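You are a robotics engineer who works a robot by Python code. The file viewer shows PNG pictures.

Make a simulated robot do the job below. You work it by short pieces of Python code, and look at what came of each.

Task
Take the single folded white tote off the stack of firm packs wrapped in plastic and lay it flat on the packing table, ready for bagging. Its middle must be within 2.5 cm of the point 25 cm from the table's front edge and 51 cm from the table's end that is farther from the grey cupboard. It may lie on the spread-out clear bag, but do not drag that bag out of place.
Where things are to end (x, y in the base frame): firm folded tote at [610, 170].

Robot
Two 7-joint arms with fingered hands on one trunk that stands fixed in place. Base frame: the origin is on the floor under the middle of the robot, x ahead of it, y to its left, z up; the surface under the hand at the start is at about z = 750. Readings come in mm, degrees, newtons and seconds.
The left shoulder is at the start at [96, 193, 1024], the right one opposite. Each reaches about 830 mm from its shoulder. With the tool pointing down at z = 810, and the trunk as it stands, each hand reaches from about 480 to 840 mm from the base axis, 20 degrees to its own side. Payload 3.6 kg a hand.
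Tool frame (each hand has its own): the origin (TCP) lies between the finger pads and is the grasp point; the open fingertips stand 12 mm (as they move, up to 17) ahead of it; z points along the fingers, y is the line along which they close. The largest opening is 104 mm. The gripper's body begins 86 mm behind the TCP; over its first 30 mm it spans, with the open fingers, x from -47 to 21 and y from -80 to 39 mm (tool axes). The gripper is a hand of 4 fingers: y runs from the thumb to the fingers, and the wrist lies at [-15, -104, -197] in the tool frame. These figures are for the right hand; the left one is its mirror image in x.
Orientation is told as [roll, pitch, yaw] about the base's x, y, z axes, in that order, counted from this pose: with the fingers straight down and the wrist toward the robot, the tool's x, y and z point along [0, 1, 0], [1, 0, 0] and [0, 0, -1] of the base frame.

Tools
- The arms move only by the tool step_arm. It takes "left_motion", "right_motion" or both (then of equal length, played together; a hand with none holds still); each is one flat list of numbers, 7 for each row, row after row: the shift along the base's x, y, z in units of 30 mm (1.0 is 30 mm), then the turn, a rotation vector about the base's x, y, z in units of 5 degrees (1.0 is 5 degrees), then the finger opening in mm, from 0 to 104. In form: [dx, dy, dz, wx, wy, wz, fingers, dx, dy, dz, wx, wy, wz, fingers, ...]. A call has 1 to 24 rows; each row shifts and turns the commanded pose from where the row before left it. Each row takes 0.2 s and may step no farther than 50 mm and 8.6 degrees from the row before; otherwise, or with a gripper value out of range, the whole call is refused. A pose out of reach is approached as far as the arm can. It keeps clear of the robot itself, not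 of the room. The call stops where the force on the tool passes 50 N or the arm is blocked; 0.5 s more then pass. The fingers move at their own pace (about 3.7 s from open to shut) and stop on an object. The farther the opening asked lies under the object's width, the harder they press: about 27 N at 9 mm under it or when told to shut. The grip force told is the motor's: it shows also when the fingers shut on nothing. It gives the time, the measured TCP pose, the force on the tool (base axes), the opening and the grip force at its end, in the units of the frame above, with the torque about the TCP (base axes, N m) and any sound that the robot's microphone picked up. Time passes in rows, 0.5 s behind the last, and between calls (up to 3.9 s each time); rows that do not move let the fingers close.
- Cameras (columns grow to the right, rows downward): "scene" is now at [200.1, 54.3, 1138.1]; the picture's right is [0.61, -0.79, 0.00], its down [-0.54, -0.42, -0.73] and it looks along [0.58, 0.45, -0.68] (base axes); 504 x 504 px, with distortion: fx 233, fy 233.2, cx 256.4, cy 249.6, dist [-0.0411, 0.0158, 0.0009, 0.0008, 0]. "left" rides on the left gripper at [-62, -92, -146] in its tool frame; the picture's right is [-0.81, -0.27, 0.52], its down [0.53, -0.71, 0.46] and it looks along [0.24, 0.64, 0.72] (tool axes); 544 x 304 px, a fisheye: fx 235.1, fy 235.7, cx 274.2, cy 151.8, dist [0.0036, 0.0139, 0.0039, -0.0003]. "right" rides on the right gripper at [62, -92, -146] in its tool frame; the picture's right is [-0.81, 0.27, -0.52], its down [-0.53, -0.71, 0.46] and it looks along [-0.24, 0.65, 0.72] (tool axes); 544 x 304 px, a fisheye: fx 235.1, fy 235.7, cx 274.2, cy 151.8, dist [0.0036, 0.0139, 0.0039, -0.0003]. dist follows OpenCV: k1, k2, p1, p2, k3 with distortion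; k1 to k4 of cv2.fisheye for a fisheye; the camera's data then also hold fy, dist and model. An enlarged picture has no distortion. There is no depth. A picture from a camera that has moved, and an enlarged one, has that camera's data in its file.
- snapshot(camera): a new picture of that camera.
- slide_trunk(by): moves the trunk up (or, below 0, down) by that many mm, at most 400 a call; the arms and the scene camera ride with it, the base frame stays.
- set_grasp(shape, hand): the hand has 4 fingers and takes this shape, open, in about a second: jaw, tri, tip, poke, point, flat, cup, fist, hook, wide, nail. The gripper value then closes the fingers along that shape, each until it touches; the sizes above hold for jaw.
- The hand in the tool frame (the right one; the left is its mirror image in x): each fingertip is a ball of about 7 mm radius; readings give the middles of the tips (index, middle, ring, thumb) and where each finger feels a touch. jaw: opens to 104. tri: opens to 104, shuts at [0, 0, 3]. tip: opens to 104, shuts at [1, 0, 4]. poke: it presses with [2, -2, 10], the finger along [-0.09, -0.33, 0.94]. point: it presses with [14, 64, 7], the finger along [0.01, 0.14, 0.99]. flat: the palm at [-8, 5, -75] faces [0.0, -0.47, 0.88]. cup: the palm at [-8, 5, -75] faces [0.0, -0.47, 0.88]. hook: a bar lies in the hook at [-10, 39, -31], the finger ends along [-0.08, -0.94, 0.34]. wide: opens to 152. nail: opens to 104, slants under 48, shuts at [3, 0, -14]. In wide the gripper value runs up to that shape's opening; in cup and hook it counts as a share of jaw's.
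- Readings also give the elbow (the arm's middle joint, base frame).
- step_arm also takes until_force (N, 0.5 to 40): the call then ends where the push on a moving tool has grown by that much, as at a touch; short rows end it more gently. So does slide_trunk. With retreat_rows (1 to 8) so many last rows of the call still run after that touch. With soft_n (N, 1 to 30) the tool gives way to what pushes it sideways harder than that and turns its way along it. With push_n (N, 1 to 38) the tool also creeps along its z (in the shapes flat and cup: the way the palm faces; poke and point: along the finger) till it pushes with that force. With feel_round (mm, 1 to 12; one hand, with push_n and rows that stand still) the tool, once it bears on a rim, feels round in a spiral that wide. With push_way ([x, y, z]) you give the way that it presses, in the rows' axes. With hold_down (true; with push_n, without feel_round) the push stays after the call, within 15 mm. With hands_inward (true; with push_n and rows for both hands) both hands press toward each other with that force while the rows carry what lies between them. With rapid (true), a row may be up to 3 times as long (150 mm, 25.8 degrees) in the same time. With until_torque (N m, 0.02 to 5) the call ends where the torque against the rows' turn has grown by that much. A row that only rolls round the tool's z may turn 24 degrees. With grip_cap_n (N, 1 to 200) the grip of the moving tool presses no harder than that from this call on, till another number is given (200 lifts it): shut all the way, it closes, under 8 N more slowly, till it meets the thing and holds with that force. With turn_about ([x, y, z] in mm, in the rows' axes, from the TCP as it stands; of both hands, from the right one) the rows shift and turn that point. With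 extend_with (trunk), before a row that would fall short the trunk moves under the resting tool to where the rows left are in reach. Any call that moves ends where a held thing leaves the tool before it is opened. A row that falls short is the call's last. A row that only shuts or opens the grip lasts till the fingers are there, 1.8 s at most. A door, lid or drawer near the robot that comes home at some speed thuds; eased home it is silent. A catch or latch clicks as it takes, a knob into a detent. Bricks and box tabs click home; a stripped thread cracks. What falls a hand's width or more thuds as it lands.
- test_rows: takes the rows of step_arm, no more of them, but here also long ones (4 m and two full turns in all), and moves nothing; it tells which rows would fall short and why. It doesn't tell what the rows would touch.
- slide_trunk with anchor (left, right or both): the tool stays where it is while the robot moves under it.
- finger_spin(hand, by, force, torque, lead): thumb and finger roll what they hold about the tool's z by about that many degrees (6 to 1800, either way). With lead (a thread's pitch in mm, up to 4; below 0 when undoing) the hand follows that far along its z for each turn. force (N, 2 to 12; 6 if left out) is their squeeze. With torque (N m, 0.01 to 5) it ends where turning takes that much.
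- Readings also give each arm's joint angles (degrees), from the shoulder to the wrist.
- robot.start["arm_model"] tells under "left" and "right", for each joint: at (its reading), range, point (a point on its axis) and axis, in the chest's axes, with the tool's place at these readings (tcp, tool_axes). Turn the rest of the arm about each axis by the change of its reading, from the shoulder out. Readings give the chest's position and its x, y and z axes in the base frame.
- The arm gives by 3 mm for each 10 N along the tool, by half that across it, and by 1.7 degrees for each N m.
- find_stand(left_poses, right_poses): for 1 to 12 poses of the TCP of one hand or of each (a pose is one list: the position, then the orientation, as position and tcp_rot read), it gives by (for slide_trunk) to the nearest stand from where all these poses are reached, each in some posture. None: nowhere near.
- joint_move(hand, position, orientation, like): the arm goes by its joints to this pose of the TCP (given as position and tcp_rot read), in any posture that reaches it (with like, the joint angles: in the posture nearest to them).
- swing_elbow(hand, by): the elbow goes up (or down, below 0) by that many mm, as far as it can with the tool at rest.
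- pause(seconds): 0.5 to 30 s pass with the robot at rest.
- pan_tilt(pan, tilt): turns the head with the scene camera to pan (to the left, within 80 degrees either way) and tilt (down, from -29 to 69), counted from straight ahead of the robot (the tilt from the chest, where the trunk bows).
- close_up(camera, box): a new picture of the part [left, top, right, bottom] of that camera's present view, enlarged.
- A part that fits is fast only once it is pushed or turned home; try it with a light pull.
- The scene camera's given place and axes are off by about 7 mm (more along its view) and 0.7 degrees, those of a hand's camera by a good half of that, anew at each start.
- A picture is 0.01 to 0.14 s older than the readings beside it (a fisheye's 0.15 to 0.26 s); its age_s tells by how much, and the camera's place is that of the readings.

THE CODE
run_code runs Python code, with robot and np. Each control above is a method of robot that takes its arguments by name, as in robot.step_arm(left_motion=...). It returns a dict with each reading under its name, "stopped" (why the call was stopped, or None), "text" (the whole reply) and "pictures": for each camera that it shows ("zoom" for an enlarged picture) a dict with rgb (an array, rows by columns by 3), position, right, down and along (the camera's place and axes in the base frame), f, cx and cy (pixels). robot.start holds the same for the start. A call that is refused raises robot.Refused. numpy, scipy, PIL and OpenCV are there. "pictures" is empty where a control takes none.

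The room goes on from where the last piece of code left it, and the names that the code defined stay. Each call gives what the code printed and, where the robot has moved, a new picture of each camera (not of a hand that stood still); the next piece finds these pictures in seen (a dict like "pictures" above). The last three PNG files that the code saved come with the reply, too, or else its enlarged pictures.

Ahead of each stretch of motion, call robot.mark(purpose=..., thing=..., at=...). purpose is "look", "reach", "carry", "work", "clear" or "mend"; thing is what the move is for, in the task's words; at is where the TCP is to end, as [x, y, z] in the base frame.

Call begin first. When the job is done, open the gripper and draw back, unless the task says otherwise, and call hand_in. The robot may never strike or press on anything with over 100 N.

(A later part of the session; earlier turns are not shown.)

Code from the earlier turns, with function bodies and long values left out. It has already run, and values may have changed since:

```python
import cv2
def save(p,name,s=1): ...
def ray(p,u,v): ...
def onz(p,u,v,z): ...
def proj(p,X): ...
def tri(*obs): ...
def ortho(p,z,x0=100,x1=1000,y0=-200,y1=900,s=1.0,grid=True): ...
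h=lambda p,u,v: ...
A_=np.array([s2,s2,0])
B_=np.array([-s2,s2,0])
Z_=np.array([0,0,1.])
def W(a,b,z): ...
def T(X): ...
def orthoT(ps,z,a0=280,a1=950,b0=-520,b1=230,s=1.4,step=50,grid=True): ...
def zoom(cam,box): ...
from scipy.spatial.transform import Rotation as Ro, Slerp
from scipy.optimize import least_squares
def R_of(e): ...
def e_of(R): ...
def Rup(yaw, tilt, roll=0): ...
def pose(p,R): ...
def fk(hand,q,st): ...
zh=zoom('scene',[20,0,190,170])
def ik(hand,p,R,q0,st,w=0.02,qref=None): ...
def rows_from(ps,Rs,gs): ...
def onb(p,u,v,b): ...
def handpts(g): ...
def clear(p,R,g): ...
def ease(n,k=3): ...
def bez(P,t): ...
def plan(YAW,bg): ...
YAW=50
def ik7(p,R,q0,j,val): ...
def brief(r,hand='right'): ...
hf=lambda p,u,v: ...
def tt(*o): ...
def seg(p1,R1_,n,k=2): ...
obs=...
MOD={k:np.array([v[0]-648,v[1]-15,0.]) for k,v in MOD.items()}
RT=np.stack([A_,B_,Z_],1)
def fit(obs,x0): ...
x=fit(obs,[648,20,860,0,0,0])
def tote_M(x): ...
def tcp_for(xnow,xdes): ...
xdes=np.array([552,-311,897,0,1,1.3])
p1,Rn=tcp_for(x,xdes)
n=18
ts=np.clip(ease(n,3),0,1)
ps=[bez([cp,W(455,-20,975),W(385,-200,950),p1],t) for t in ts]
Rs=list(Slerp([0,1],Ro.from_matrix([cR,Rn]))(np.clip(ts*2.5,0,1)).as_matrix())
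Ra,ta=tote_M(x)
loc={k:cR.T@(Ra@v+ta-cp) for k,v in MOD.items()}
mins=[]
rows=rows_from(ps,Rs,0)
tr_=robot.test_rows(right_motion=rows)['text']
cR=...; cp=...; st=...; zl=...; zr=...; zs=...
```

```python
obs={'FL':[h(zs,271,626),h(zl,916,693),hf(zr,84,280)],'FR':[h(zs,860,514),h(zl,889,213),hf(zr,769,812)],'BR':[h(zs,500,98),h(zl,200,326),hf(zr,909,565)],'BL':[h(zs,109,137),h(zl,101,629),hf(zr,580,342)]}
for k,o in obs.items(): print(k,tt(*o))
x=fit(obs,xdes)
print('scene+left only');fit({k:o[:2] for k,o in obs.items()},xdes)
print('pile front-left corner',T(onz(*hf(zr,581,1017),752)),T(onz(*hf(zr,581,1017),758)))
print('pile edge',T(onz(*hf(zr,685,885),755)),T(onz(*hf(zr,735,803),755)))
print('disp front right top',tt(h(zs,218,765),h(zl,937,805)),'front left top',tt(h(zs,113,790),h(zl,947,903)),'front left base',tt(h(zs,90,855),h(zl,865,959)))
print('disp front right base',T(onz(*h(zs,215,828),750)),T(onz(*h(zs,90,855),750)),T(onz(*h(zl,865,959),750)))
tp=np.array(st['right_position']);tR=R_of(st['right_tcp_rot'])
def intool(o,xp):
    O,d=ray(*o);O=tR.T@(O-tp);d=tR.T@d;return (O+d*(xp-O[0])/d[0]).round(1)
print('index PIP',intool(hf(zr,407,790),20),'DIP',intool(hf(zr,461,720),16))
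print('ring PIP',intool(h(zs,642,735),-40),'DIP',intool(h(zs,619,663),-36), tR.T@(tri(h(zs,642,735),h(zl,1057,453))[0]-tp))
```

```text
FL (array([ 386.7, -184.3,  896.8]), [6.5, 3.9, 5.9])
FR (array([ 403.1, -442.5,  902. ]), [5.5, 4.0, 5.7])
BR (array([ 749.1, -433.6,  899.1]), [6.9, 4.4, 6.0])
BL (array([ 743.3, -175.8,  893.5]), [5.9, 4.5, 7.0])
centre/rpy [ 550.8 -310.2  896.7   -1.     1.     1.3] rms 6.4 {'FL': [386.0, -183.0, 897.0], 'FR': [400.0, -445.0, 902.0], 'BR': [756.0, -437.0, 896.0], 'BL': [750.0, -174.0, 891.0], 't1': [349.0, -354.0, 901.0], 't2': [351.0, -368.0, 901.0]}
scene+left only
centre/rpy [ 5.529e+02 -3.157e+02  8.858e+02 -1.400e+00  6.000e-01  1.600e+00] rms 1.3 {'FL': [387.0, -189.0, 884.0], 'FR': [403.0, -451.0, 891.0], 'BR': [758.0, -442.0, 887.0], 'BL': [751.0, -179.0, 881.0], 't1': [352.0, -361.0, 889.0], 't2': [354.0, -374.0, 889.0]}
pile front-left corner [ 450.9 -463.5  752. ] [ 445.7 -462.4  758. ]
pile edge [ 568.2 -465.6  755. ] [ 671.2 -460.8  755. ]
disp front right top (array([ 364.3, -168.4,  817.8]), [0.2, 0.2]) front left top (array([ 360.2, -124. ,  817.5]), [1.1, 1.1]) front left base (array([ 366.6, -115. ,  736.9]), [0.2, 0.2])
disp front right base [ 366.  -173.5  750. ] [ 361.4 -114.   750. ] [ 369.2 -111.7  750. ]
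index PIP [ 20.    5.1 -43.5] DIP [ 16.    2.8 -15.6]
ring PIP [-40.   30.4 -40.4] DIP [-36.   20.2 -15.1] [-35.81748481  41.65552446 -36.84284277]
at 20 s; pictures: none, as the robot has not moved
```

```python
xdes=np.array([551,-311,781,0,7.2,1.3])
p1,Rn=tcp_for(x,xdes);print(T(p1))
ps,Rs=seg(p1,Rn,10,3)
robot.mark(purpose='carry',thing='folded white tote',at=[float(v) for v in p1])
st=robot.step_arm(right_motion=rows_from(ps,Rs,0),until_force=4);brief(st)
if st['stopped'] is None: cp=p1;cR=Rn
else: cp=np.array(st['right_position']);cR=R_of(st['right_tcp_rot'])
zs=zoom('scene',[240,200,430,390]);zl=zoom('left',[295,55,495,225]);zr=zoom('right',[120,110,390,304])
save(zs,'a.png',2);save(zl,'b.png',2);save(zr['rgb'][::-1,::-1],'c.png',2)
# open finger shape, from the first picture of the left hand
lp=np.array(robot.start['left_position']);lR=R_of(robot.start['left_tcp_rot'])
for nm,uv,xp in (('MCP',(752,305),-2),('PIP',(860,522),-13),('DIP',(905,625),-13),('tip',(921,684),-6),('thumb',(500,772),0)):
    O,d=ray(*h(zh,*uv));O=lR.T@(O-lp);d=lR.T@d;print(nm,(O+d*(xp-O[0])/d[0]).round(1))
```

```text
[ 380.8 -359.6  796.8]
t 24.5 stop None abz [ 380.5 -361.   796.4] yaw 51.2 tilt 6.0 xz 7.4
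   wrist_force [-1.0, -0.1, 0.6]
   torque [-0.01, -0.01, 0.02]
   finger_gap 0.0
   gripper_force 27.2
   fingertips [[5.8, 4.3, 2.8], [-11.4, 3.8, 2.5], [-27.8, 0.6, -0.5], [-0.7, -8.3, 2.2]]
   joint angles [78.2, 39.8, -83.8, 109.1, 24.0, -40.2, -149.2]
   elbow [271.4, -370.8, 979.2]
  * right_touch: [[5.7, 0.7, 3.9], [-11.1, -1.6, 2.3], [-26.5, -4.2, -0.7], [0.1, -4.7, 2.2]]
  * right joints allow a turn about the tool's z of: [30.0, -180.0]
MCP [ -2.   40.7 -74.9]
PIP [-13.   49.7 -32.1]
DIP [-13.   56.7  -7.9]
tip [-6.  62.7  8.5]
thumb [  0.  -56.3   7.2]
at 24 s; pictures: scene, right, a.png, b.png, c.png
```

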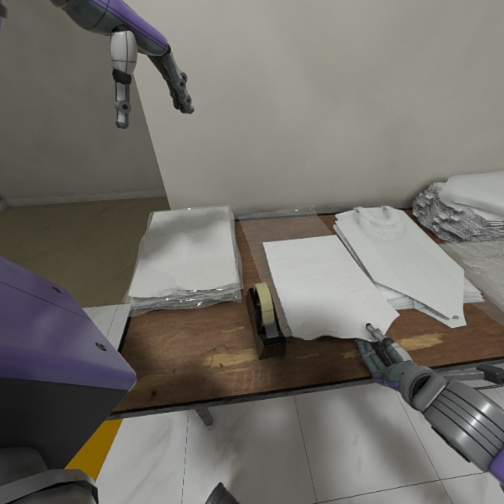

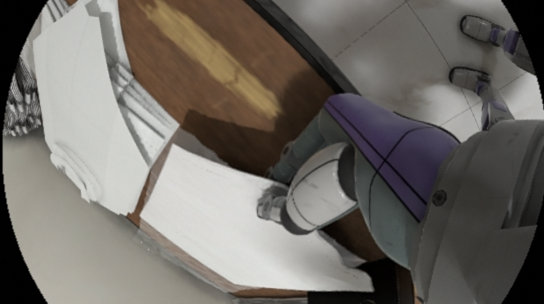

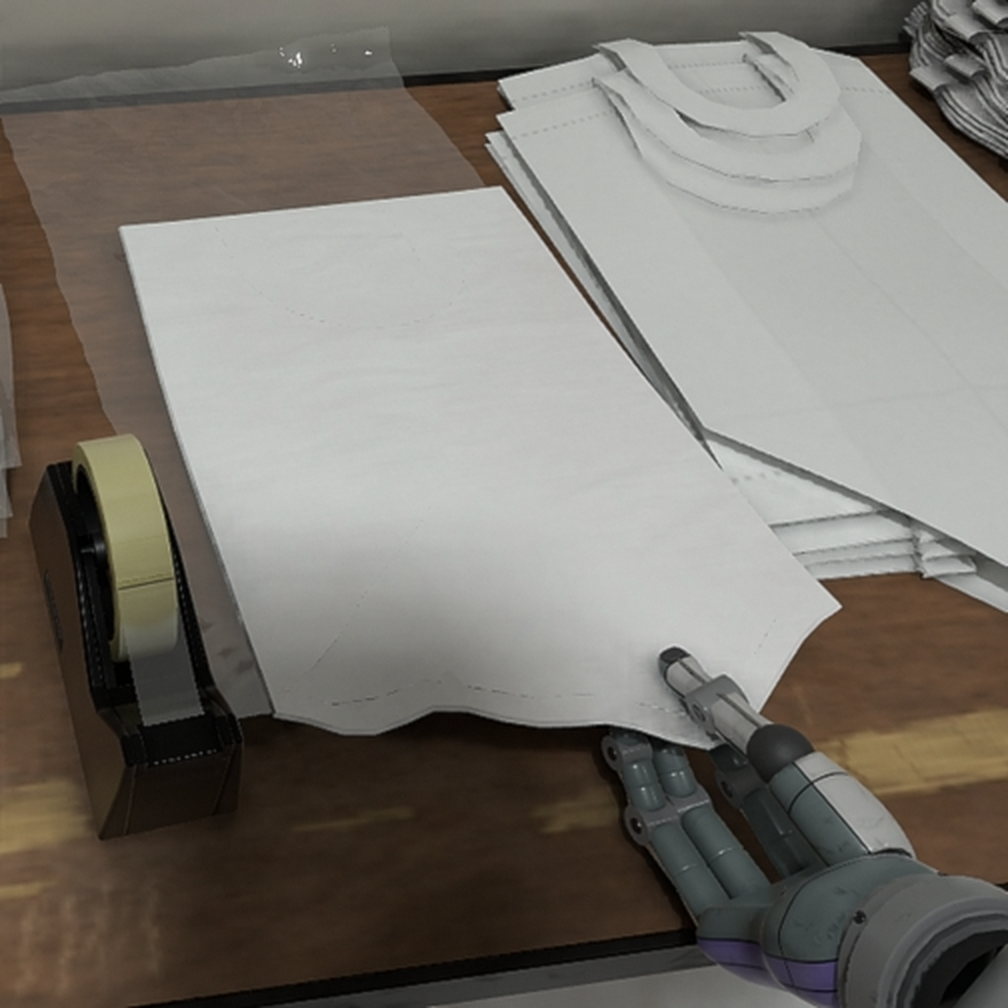

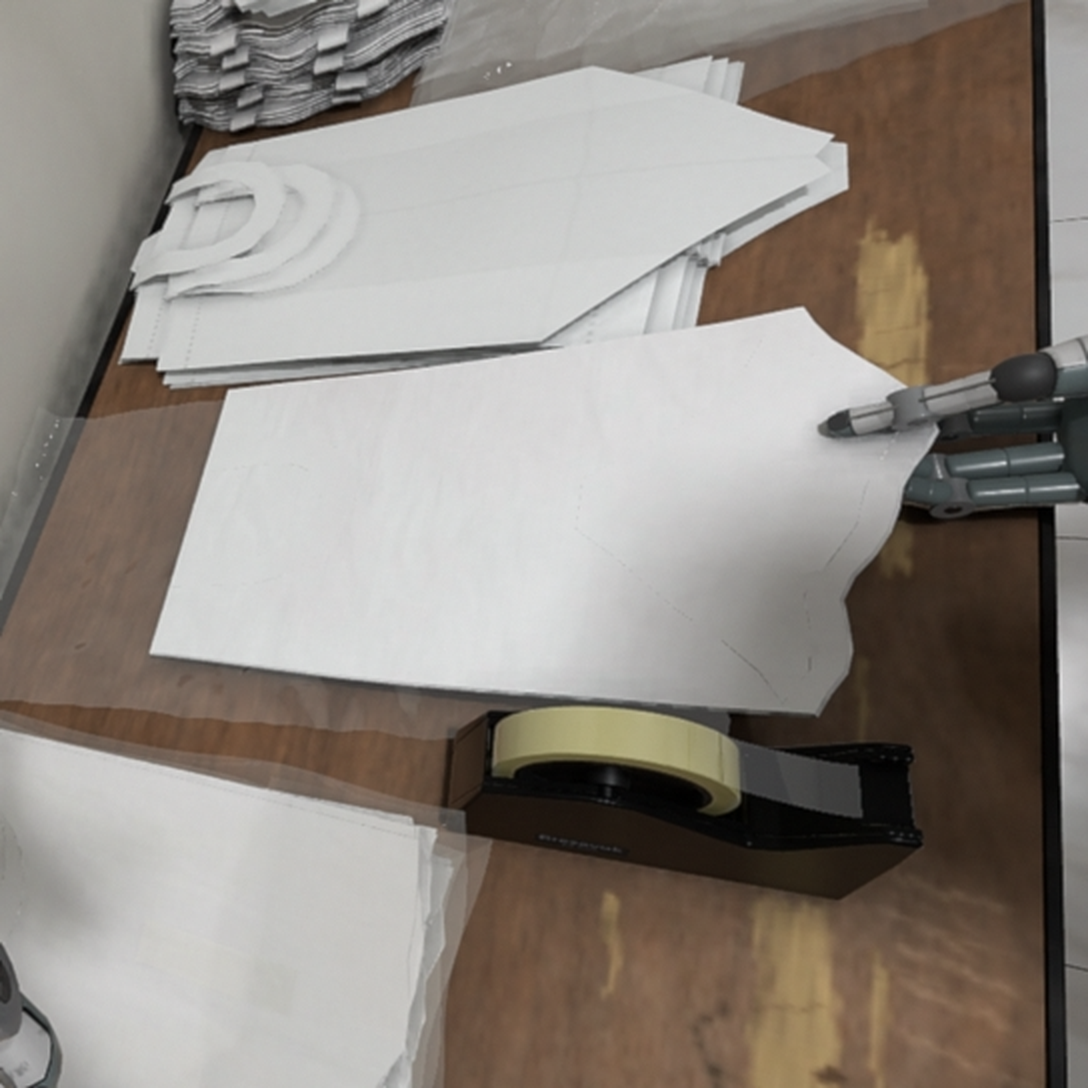

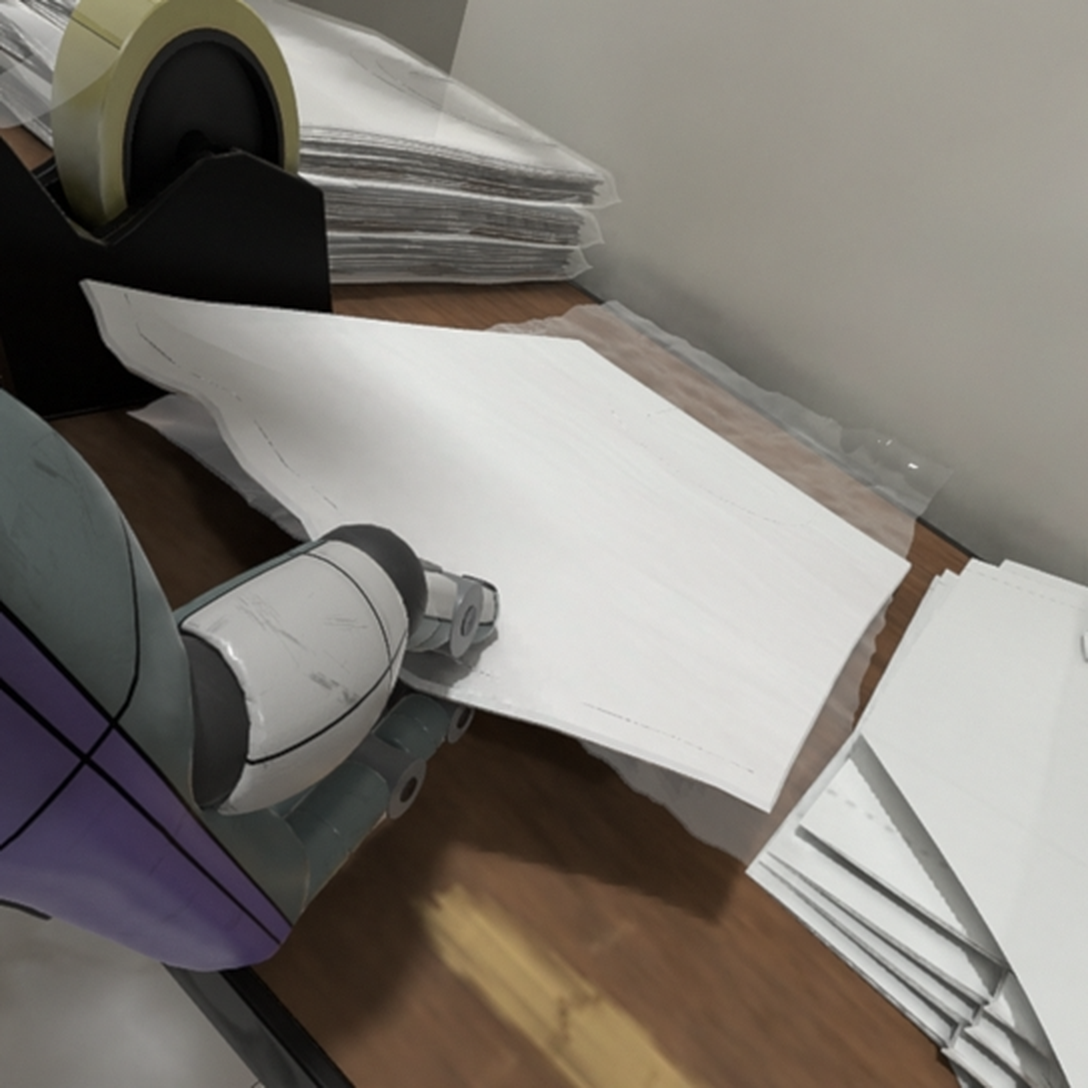

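```python
zb_before=zs
def fing(g):
    s=g/104.
    tip=np.array([-11,7+g/2,4.]);dip=np.array([-11,16+37*s,-12-1*s]);pip=np.array([-11,28+18*s,-34-3*s]);return tip,dip,pip
Rend=Rup(51,24)
n=20;tip0=cp+cR@fing(0)[0];t0=T(tip0);print(t0)
ps=[cp];Rs=[cR];gs=[0];sl=Slerp([0,1],Ro.from_matrix([cR,Rend]))
for i in range(1,n+1):
    s=i/n;g=104*s;R=sl([s]).as_matrix()[0];tip,dip,pip=fing(g)
    v=R@(tip-pip);al=np.arcsin(-v[2]/np.linalg.norm(v));am=max(al,0)
    ta_=t0[0]-30+30*np.cos(am)-7*np.sin(am);tz=t0[2]+(763-t0[2])*s
    p=W(ta_,t0[1]+(ta_-t0[0])*0.1+1.0*s,tz)-R@tip
    ps.append(p);Rs.append(R);gs.append(g);print(round(g),round(np.degrees(al)),T(p),'tip',T(p+R@tip),'pip z',round((p+R@pip)[2]))
rows=rows_from(ps,Rs,gs)
tr_=robot.test_rows(right_motion=rows_from(ps+[ps[-1]-45*A_,ps[-1]-90*A_+70*Z_],Rs+[Rend,Rend],gs+[104,104]))['text'];print(tr_)
if tr_.startswith('every'):
    robot.mark(purpose='carry',thing='folded white tote',at=[float(v) for v in ps[-1]])
    st=robot.step_arm(right_motion=rows,until_force=8);brief(st)
    if st['stopped'] is None: cp=ps[-1];cR=Rend
    else: cp=np.array(st['right_position']);cR=R_of(st['right_tcp_rot'])
    zs=zoom('scene',[240,200,430,390]);zl=zoom('left',[295,55,495,225]);zr=zoom('right',[130,60,370,300])
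    save(zs,'a.png',2);save(zl,'b.png',2);save(zr['rgb'][::-1,::-1],'c.png',2)
```

```text
[ 382.9 -349.3  788.1]
5 -20 [ 381.2 -359.3  798.1] tip [ 382.9 -349.3  786.8] pip z 772
10 -17 [ 381.7 -359.   799.3] tip [ 382.9 -349.2  785.6] pip z 773
16 -14 [ 382.3 -358.7  800.6] tip [ 382.9 -349.2  784.3] pip z 774
21 -11 [ 382.9 -358.4  801.9] tip [ 382.9 -349.1  783.1] pip z 775
26 -7 [ 383.7 -358.1  803.1] tip [ 382.9 -349.1  781.8] pip z 777
31 -4 [ 384.5 -357.9  804.4] tip [ 382.9 -349.   780.6] pip z 778
36 -1 [ 385.4 -357.7  805.6] tip [ 382.9 -349.   779.3] pip z 779
42 2 [ 386.  -357.5  806.8] tip [ 382.6 -348.9  778.1] pip z 780
47 6 [ 386.6 -357.4  807.9] tip [ 382.  -348.9  776.8] pip z 781
52 9 [ 387.1 -357.3  809.1] tip [ 381.4 -348.9  775.6] pip z 782
57 13 [ 387.6 -357.3  810.2] tip [ 380.7 -349.   774.3] pip z 783
62 16 [ 388.  -357.3  811.3] tip [ 379.8 -349.   773. ] pip z 784
68 19 [ 388.5 -357.3  812.3] tip [ 378.9 -349.   771.8] pip z 785
73 23 [ 389.  -357.4  813.3] tip [ 377.9 -349.1  770.5] pip z 786
78 26 [ 389.4 -357.5  814.3] tip [ 376.8 -349.2  769.3] pip z 787
83 29 [ 389.9 -357.6  815.2] tip [ 375.7 -349.2  768. ] pip z 788
88 32 [ 390.4 -357.7  816.1] tip [ 374.5 -349.3  766.8] pip z 789
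94 35 [ 390.9 -357.9  817. ] tip [ 373.3 -349.4  765.5] pip z 790
99 39 [ 391.5 -358.1  817.8] tip [ 372.  -349.4  764.3] pip z 791
104 42 [ 392.1 -358.3  818.5] tip [ 370.7 -349.5  763. ] pip z 792
every row is in reach
right fingertips at the last pose, as now bent (base frame): [[473.0, -42.0, 883.0], [459.0, -32.0, 885.0], [446.0, -22.0, 888.0], [470.0, -35.0, 896.0]]
t 29.0 stop None abz [ 391.9 -357.1  817.7] yaw 50.6 tilt 24.2 xz 0.0
   wrist_force [-0.2, -0.5, 0.4]
   torque [0.0, 0.01, -0.03]
   finger_gap 97.7
   gripper_force 0.0
   fingertips [[5.6, 57.2, 3.2], [-10.7, 58.5, 3.3], [-27.9, 59.4, 1.3], [0.1, -59.6, 1.9]]
   joint angles [92.6, 33.0, -85.4, 106.1, 53.4, -60.0, -154.2]
   elbow [323.1, -335.9, 1026.9]
  * right joints allow a turn about the tool's z of: [260.0, -130.0]
at 31 s; pictures: scene, right, a.png, b.png, c.png
```

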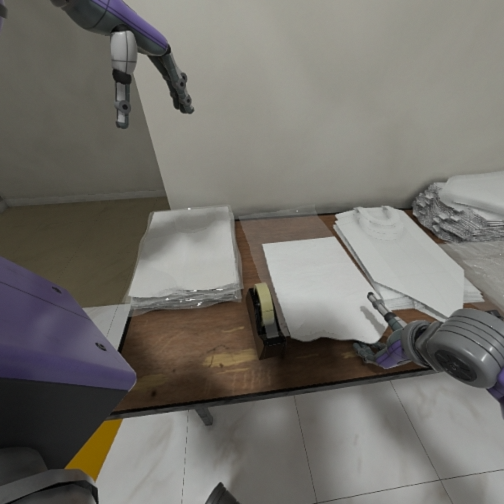

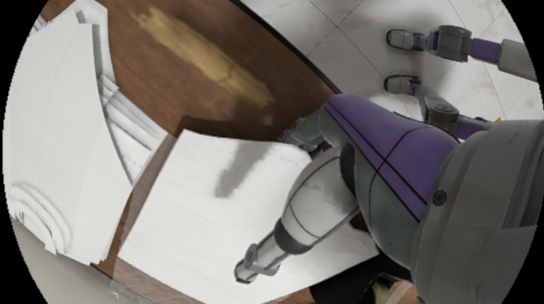

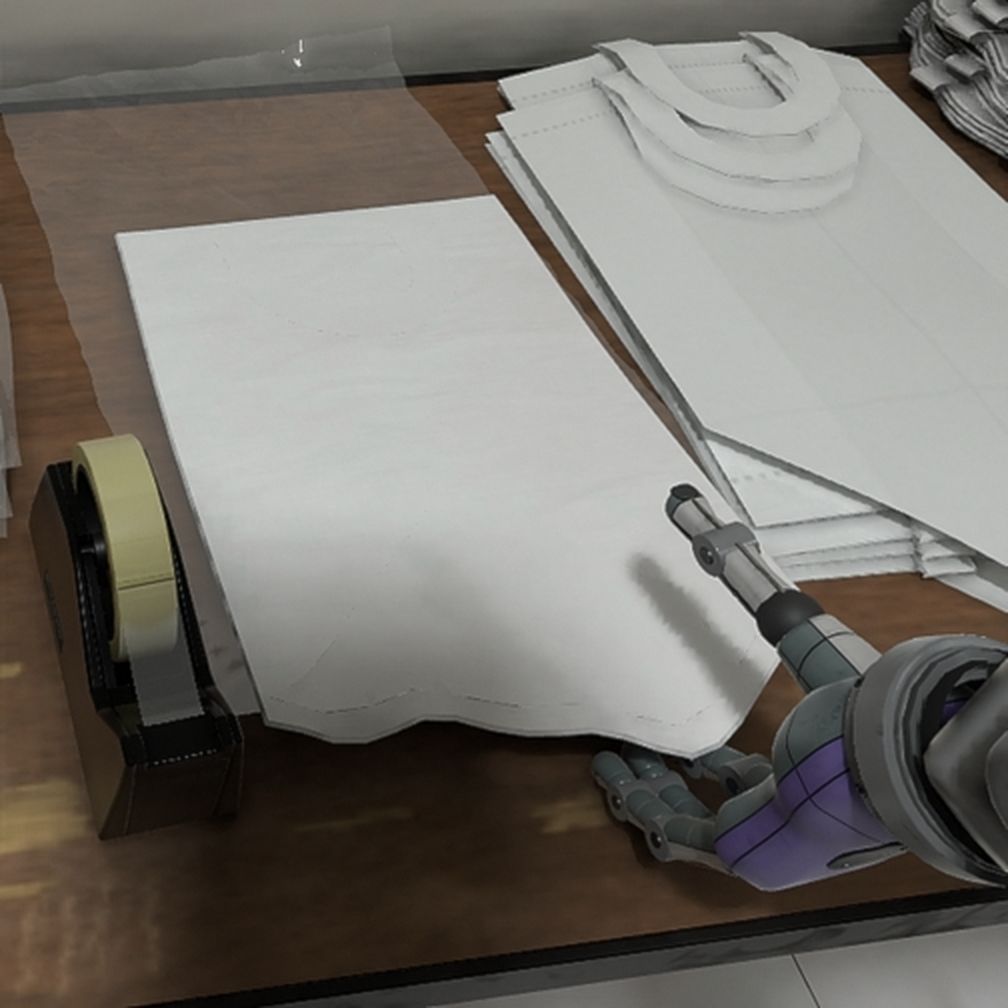

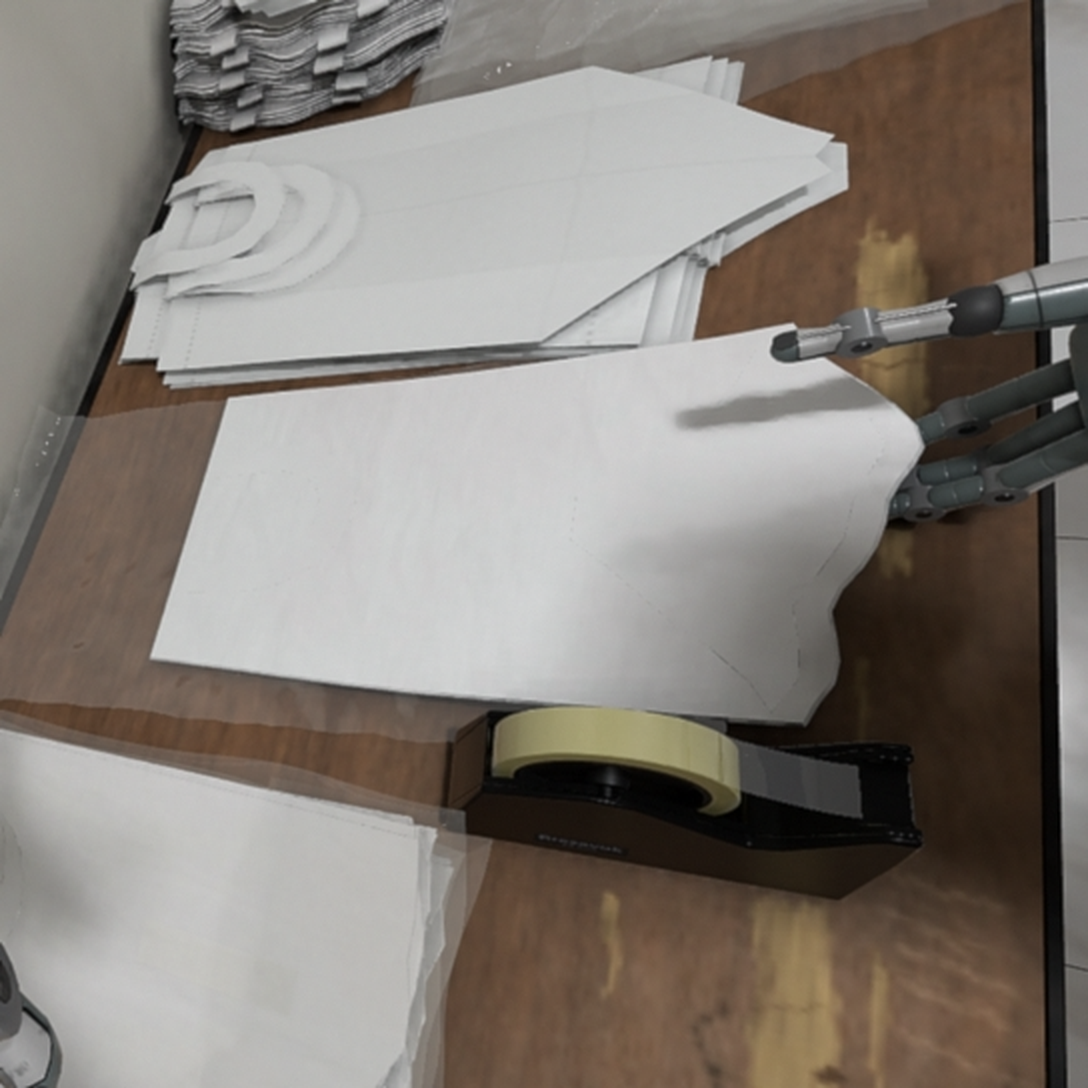

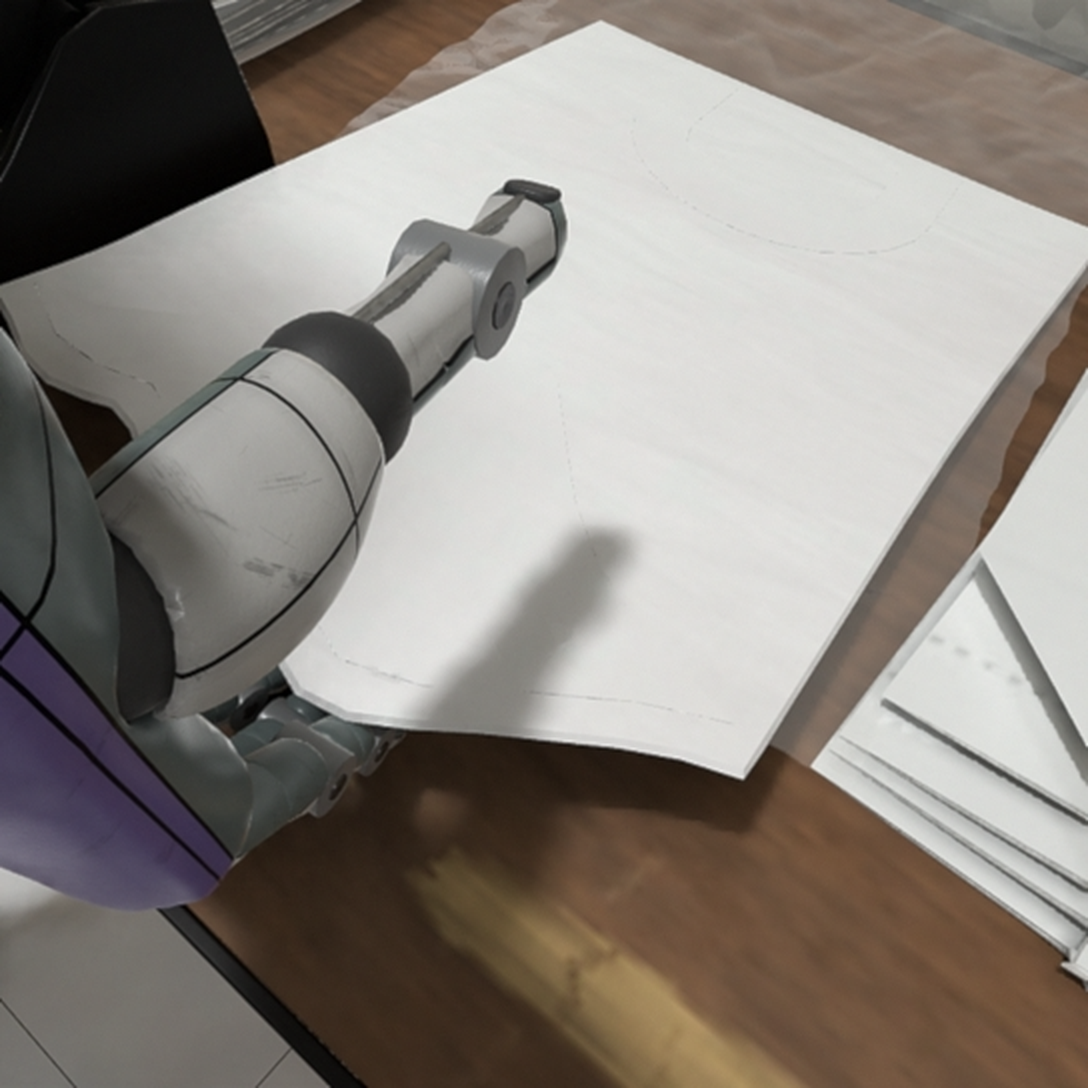

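```python
tip=fing(104)[0];tw=cp+cR@tip
Rn=Rup(51,27);p1=tw-33*A_-1*Z_-Rn@tip
ps,Rs=seg(p1,Rn,6,1)
robot.mark(purpose='clear',thing='folded white tote',at=[float(v) for v in p1])
st=robot.step_arm(right_motion=rows_from(ps,Rs,104));brief(st);cp=p1;cR=Rn
zs=zoom('scene',[240,200,430,390]);zl=zoom('left',[295,55,495,225]);zr=zoom('right',[110,70,380,304])
save(zs,'a.png',2);save(zl,'b.png',2);save(zr['rgb'][::-1,::-1],'c.png',2)
```

```text
t 33.1 stop None abz [ 361.6 -357.7  816.6] yaw 50.5 tilt 26.9 xz 0.1
   wrist_force [-0.6, -0.3, 0.0]
   torque [0.05, 0.03, 0.0]
   finger_gap 97.6
   gripper_force 0.0
   fingertips [[5.6, 57.2, 3.2], [-10.7, 58.5, 3.3], [-27.9, 59.4, 1.3], [0.2, -60.1, 0.6]]
   joint angles [92.6, 36.8, -86.0, 111.2, 54.0, -62.8, -153.1]
   elbow [313.0, -355.4, 1029.5]
  * right joints allow a turn about the tool's z of: [260.0, -120.0]
at 35 s; pictures: scene, right, a.png, b.png, c.png
```

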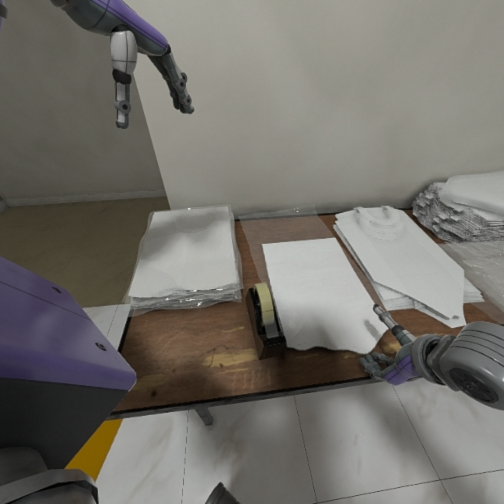

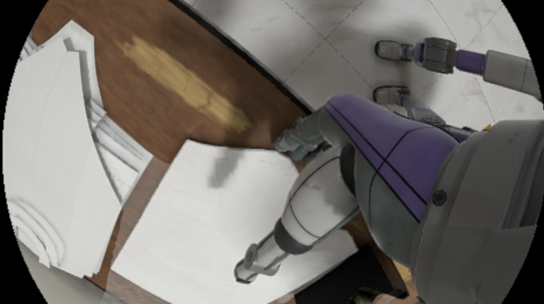

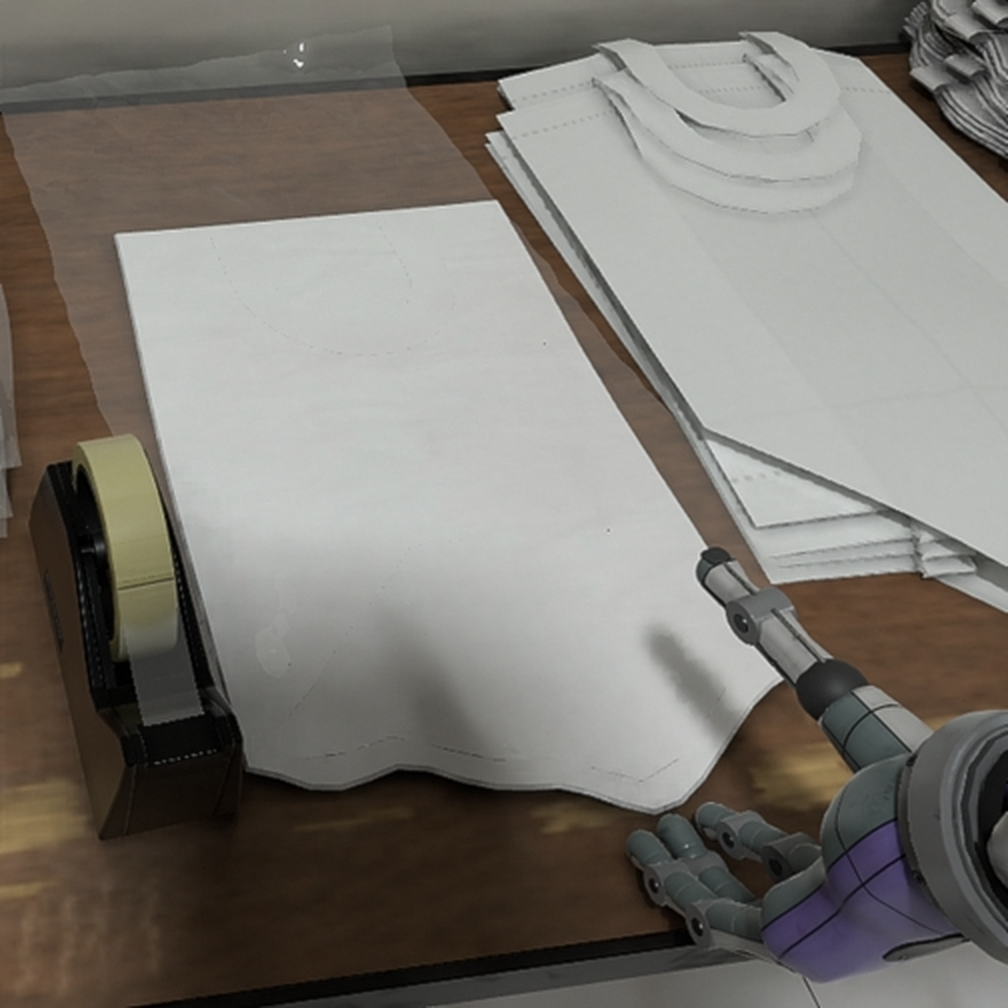

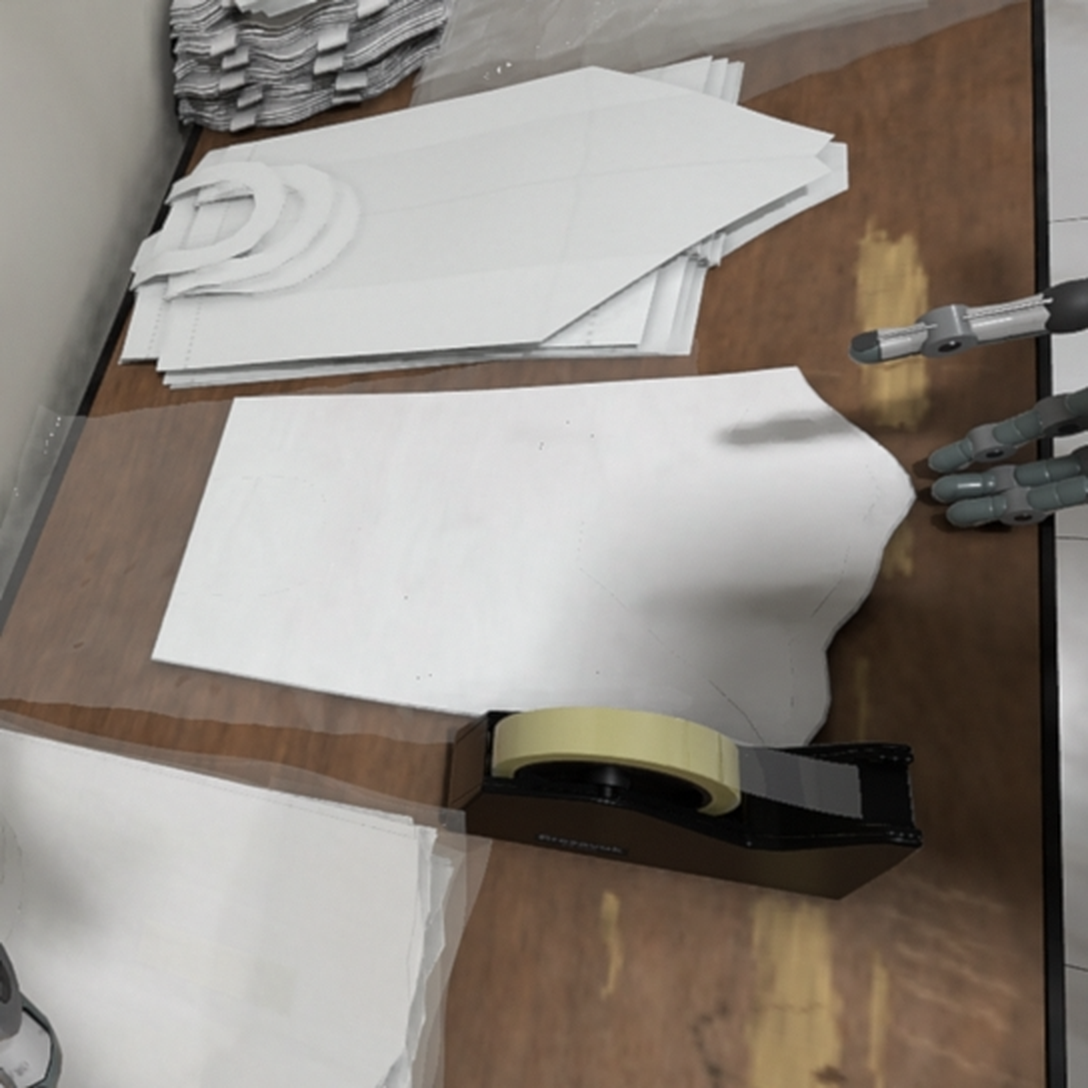

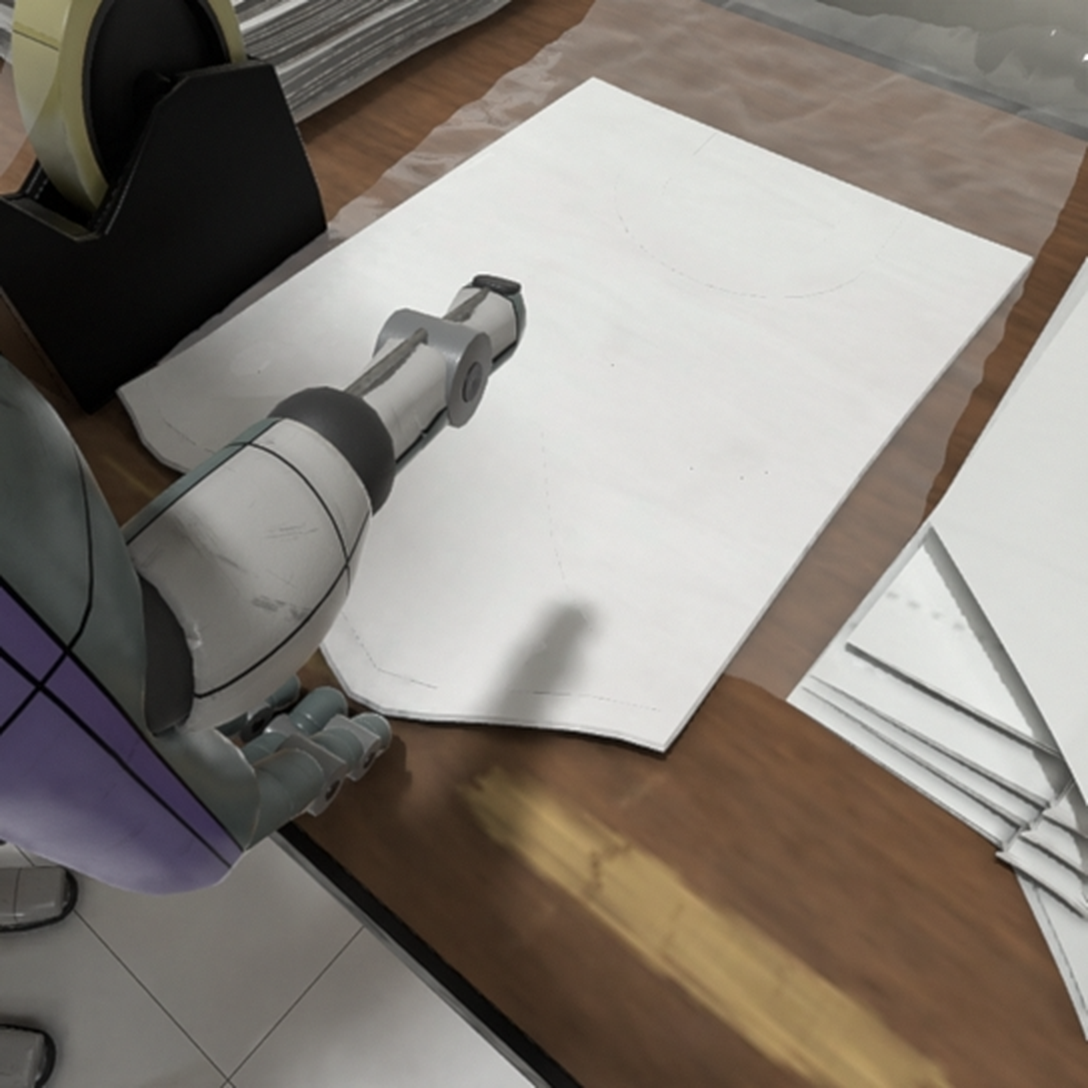

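```python
obs={'FL':[h(zs,244,770),hf(zr,116,390)],'FR':[h(zl,797,367),hf(zr,666,752)],'BR':[h(zs,498,201),h(zl,234,398),hf(zr,1033,259)],'BL':[h(zs,114,235),h(zl,152,658),hf(zr,594,78)],'t1':[h(zs,654,813),h(zl,915,496)]}
x=fit(obs,[551,-311,755,0,0,1])
c=W(*x[:3]);print('middle',c.round(1),'off',np.hypot(c[0]-610,c[1]-170).round(1))
for k,os_ in obs.items(): print(k,[T(onz(*o,754))[:2].tolist() for o in os_])
print('table front edge',T(onz(*h(zl,1054,450),750)),T(onz(*h(zs,400,975),750)))
if np.hypot(c[0]-610,c[1]-170)<13:
    p1=cp-50*A_+95*Z_-25*B_
    ps,Rs=seg(p1,Rup(52,18),7,2);rows=rows_from(ps,Rs,104)
    tr_=robot.test_rows(right_motion=rows)['text'];print(tr_)
    if tr_.startswith('every'):
        robot.mark(purpose='clear',thing='folded white tote',at=[float(v) for v in p1])
        st=robot.step_arm(right_motion=rows);brief(st)
L2=[zoom('left',[x_,y_,x_+150,y_+150]) for x_ in (220,350) for y_ in (20,150)]
im=orthoT(L2,753)
cv2.circle(im,(int((230+311.1)*1.4),int((950-551.5)*1.4)),35,(255,0,0),1)
save(im,'a.png')
```

```text
centre/rpy [ 5.488e+02 -3.070e+02  7.486e+02  1.000e-01  1.000e+00  6.000e-01] rms 6.2 {'FL': [385.0, -177.0, 752.0], 'FR': [397.0, -440.0, 751.0], 'BR': [752.0, -437.0, 745.0], 'BL': [749.0, -174.0, 745.0], 't1': [347.0, -349.0, 752.0], 't2': [349.0, -362.0, 752.0]}
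middle [605.1 170.9 748.6] off 5.0
FL [[380.3, -179.1], [391.0, -174.9]]
FR [[401.0, -435.5], [405.1, -439.4]]
BR [[730.0, -429.9], [745.7, -427.7], [749.5, -434.0]]
BL [[729.5, -174.3], [741.0, -172.0], [745.0, -177.0]]
t1 [[340.2, -344.8], [351.4, -342.6]]
table front edge [ 303.5 -376.3  750. ] [ 296.2 -221.4  750. ]
every row is in reach
right fingertips at the last pose, as now bent (base frame): [[487.0, -65.0, 856.0], [473.0, -55.0, 854.0], [458.0, -46.0, 855.0], [503.0, -34.0, 968.0]]
t 38.9 stop None abz [ 312.4 -381.7  911.2] yaw 51.8 tilt 18.2 xz 0.1
   wrist_force [1.0, 0.4, 0.1]
   torque [0.0, 0.0, 0.01]
   finger_gap 97.6
   gripper_force 0.1
   fingertips [[5.6, 57.2, 3.2], [-10.7, 58.5, 3.3], [-27.9, 59.4, 1.3], [0.2, -60.1, 0.6]]
   joint angles [96.4, 53.6, -79.4, 127.0, 60.9, -59.1, -156.5]
   elbow [269.0, -426.7, 1070.7]
  * right joints allow a turn about the tool's z of: [270.0, -120.0]
at 41 s; pictures: scene, right, a.png
```

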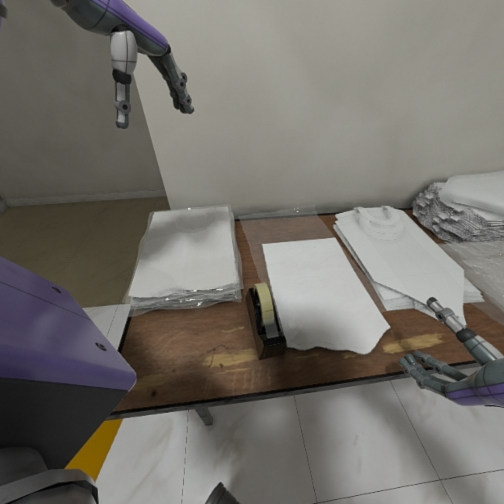

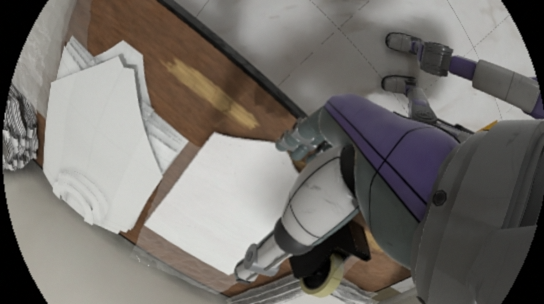

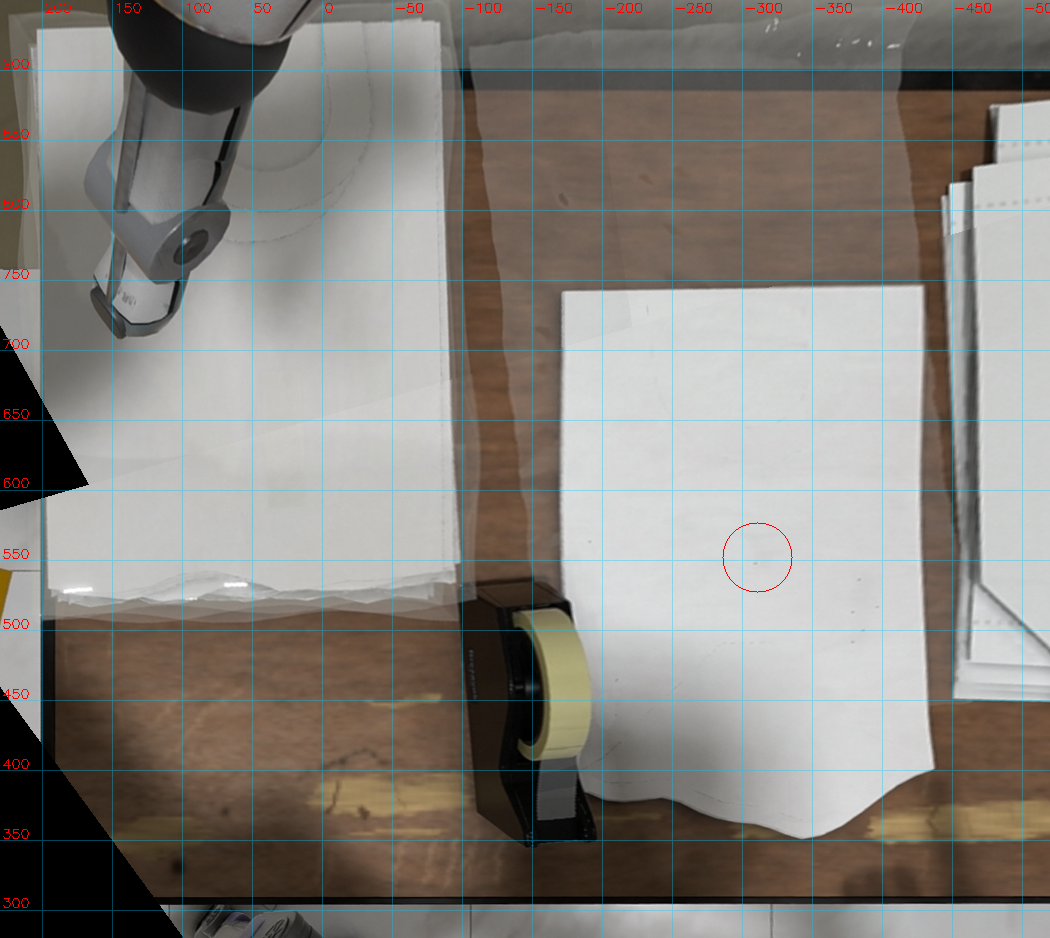

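Request:
hand_in()

```text
Handed in.
```

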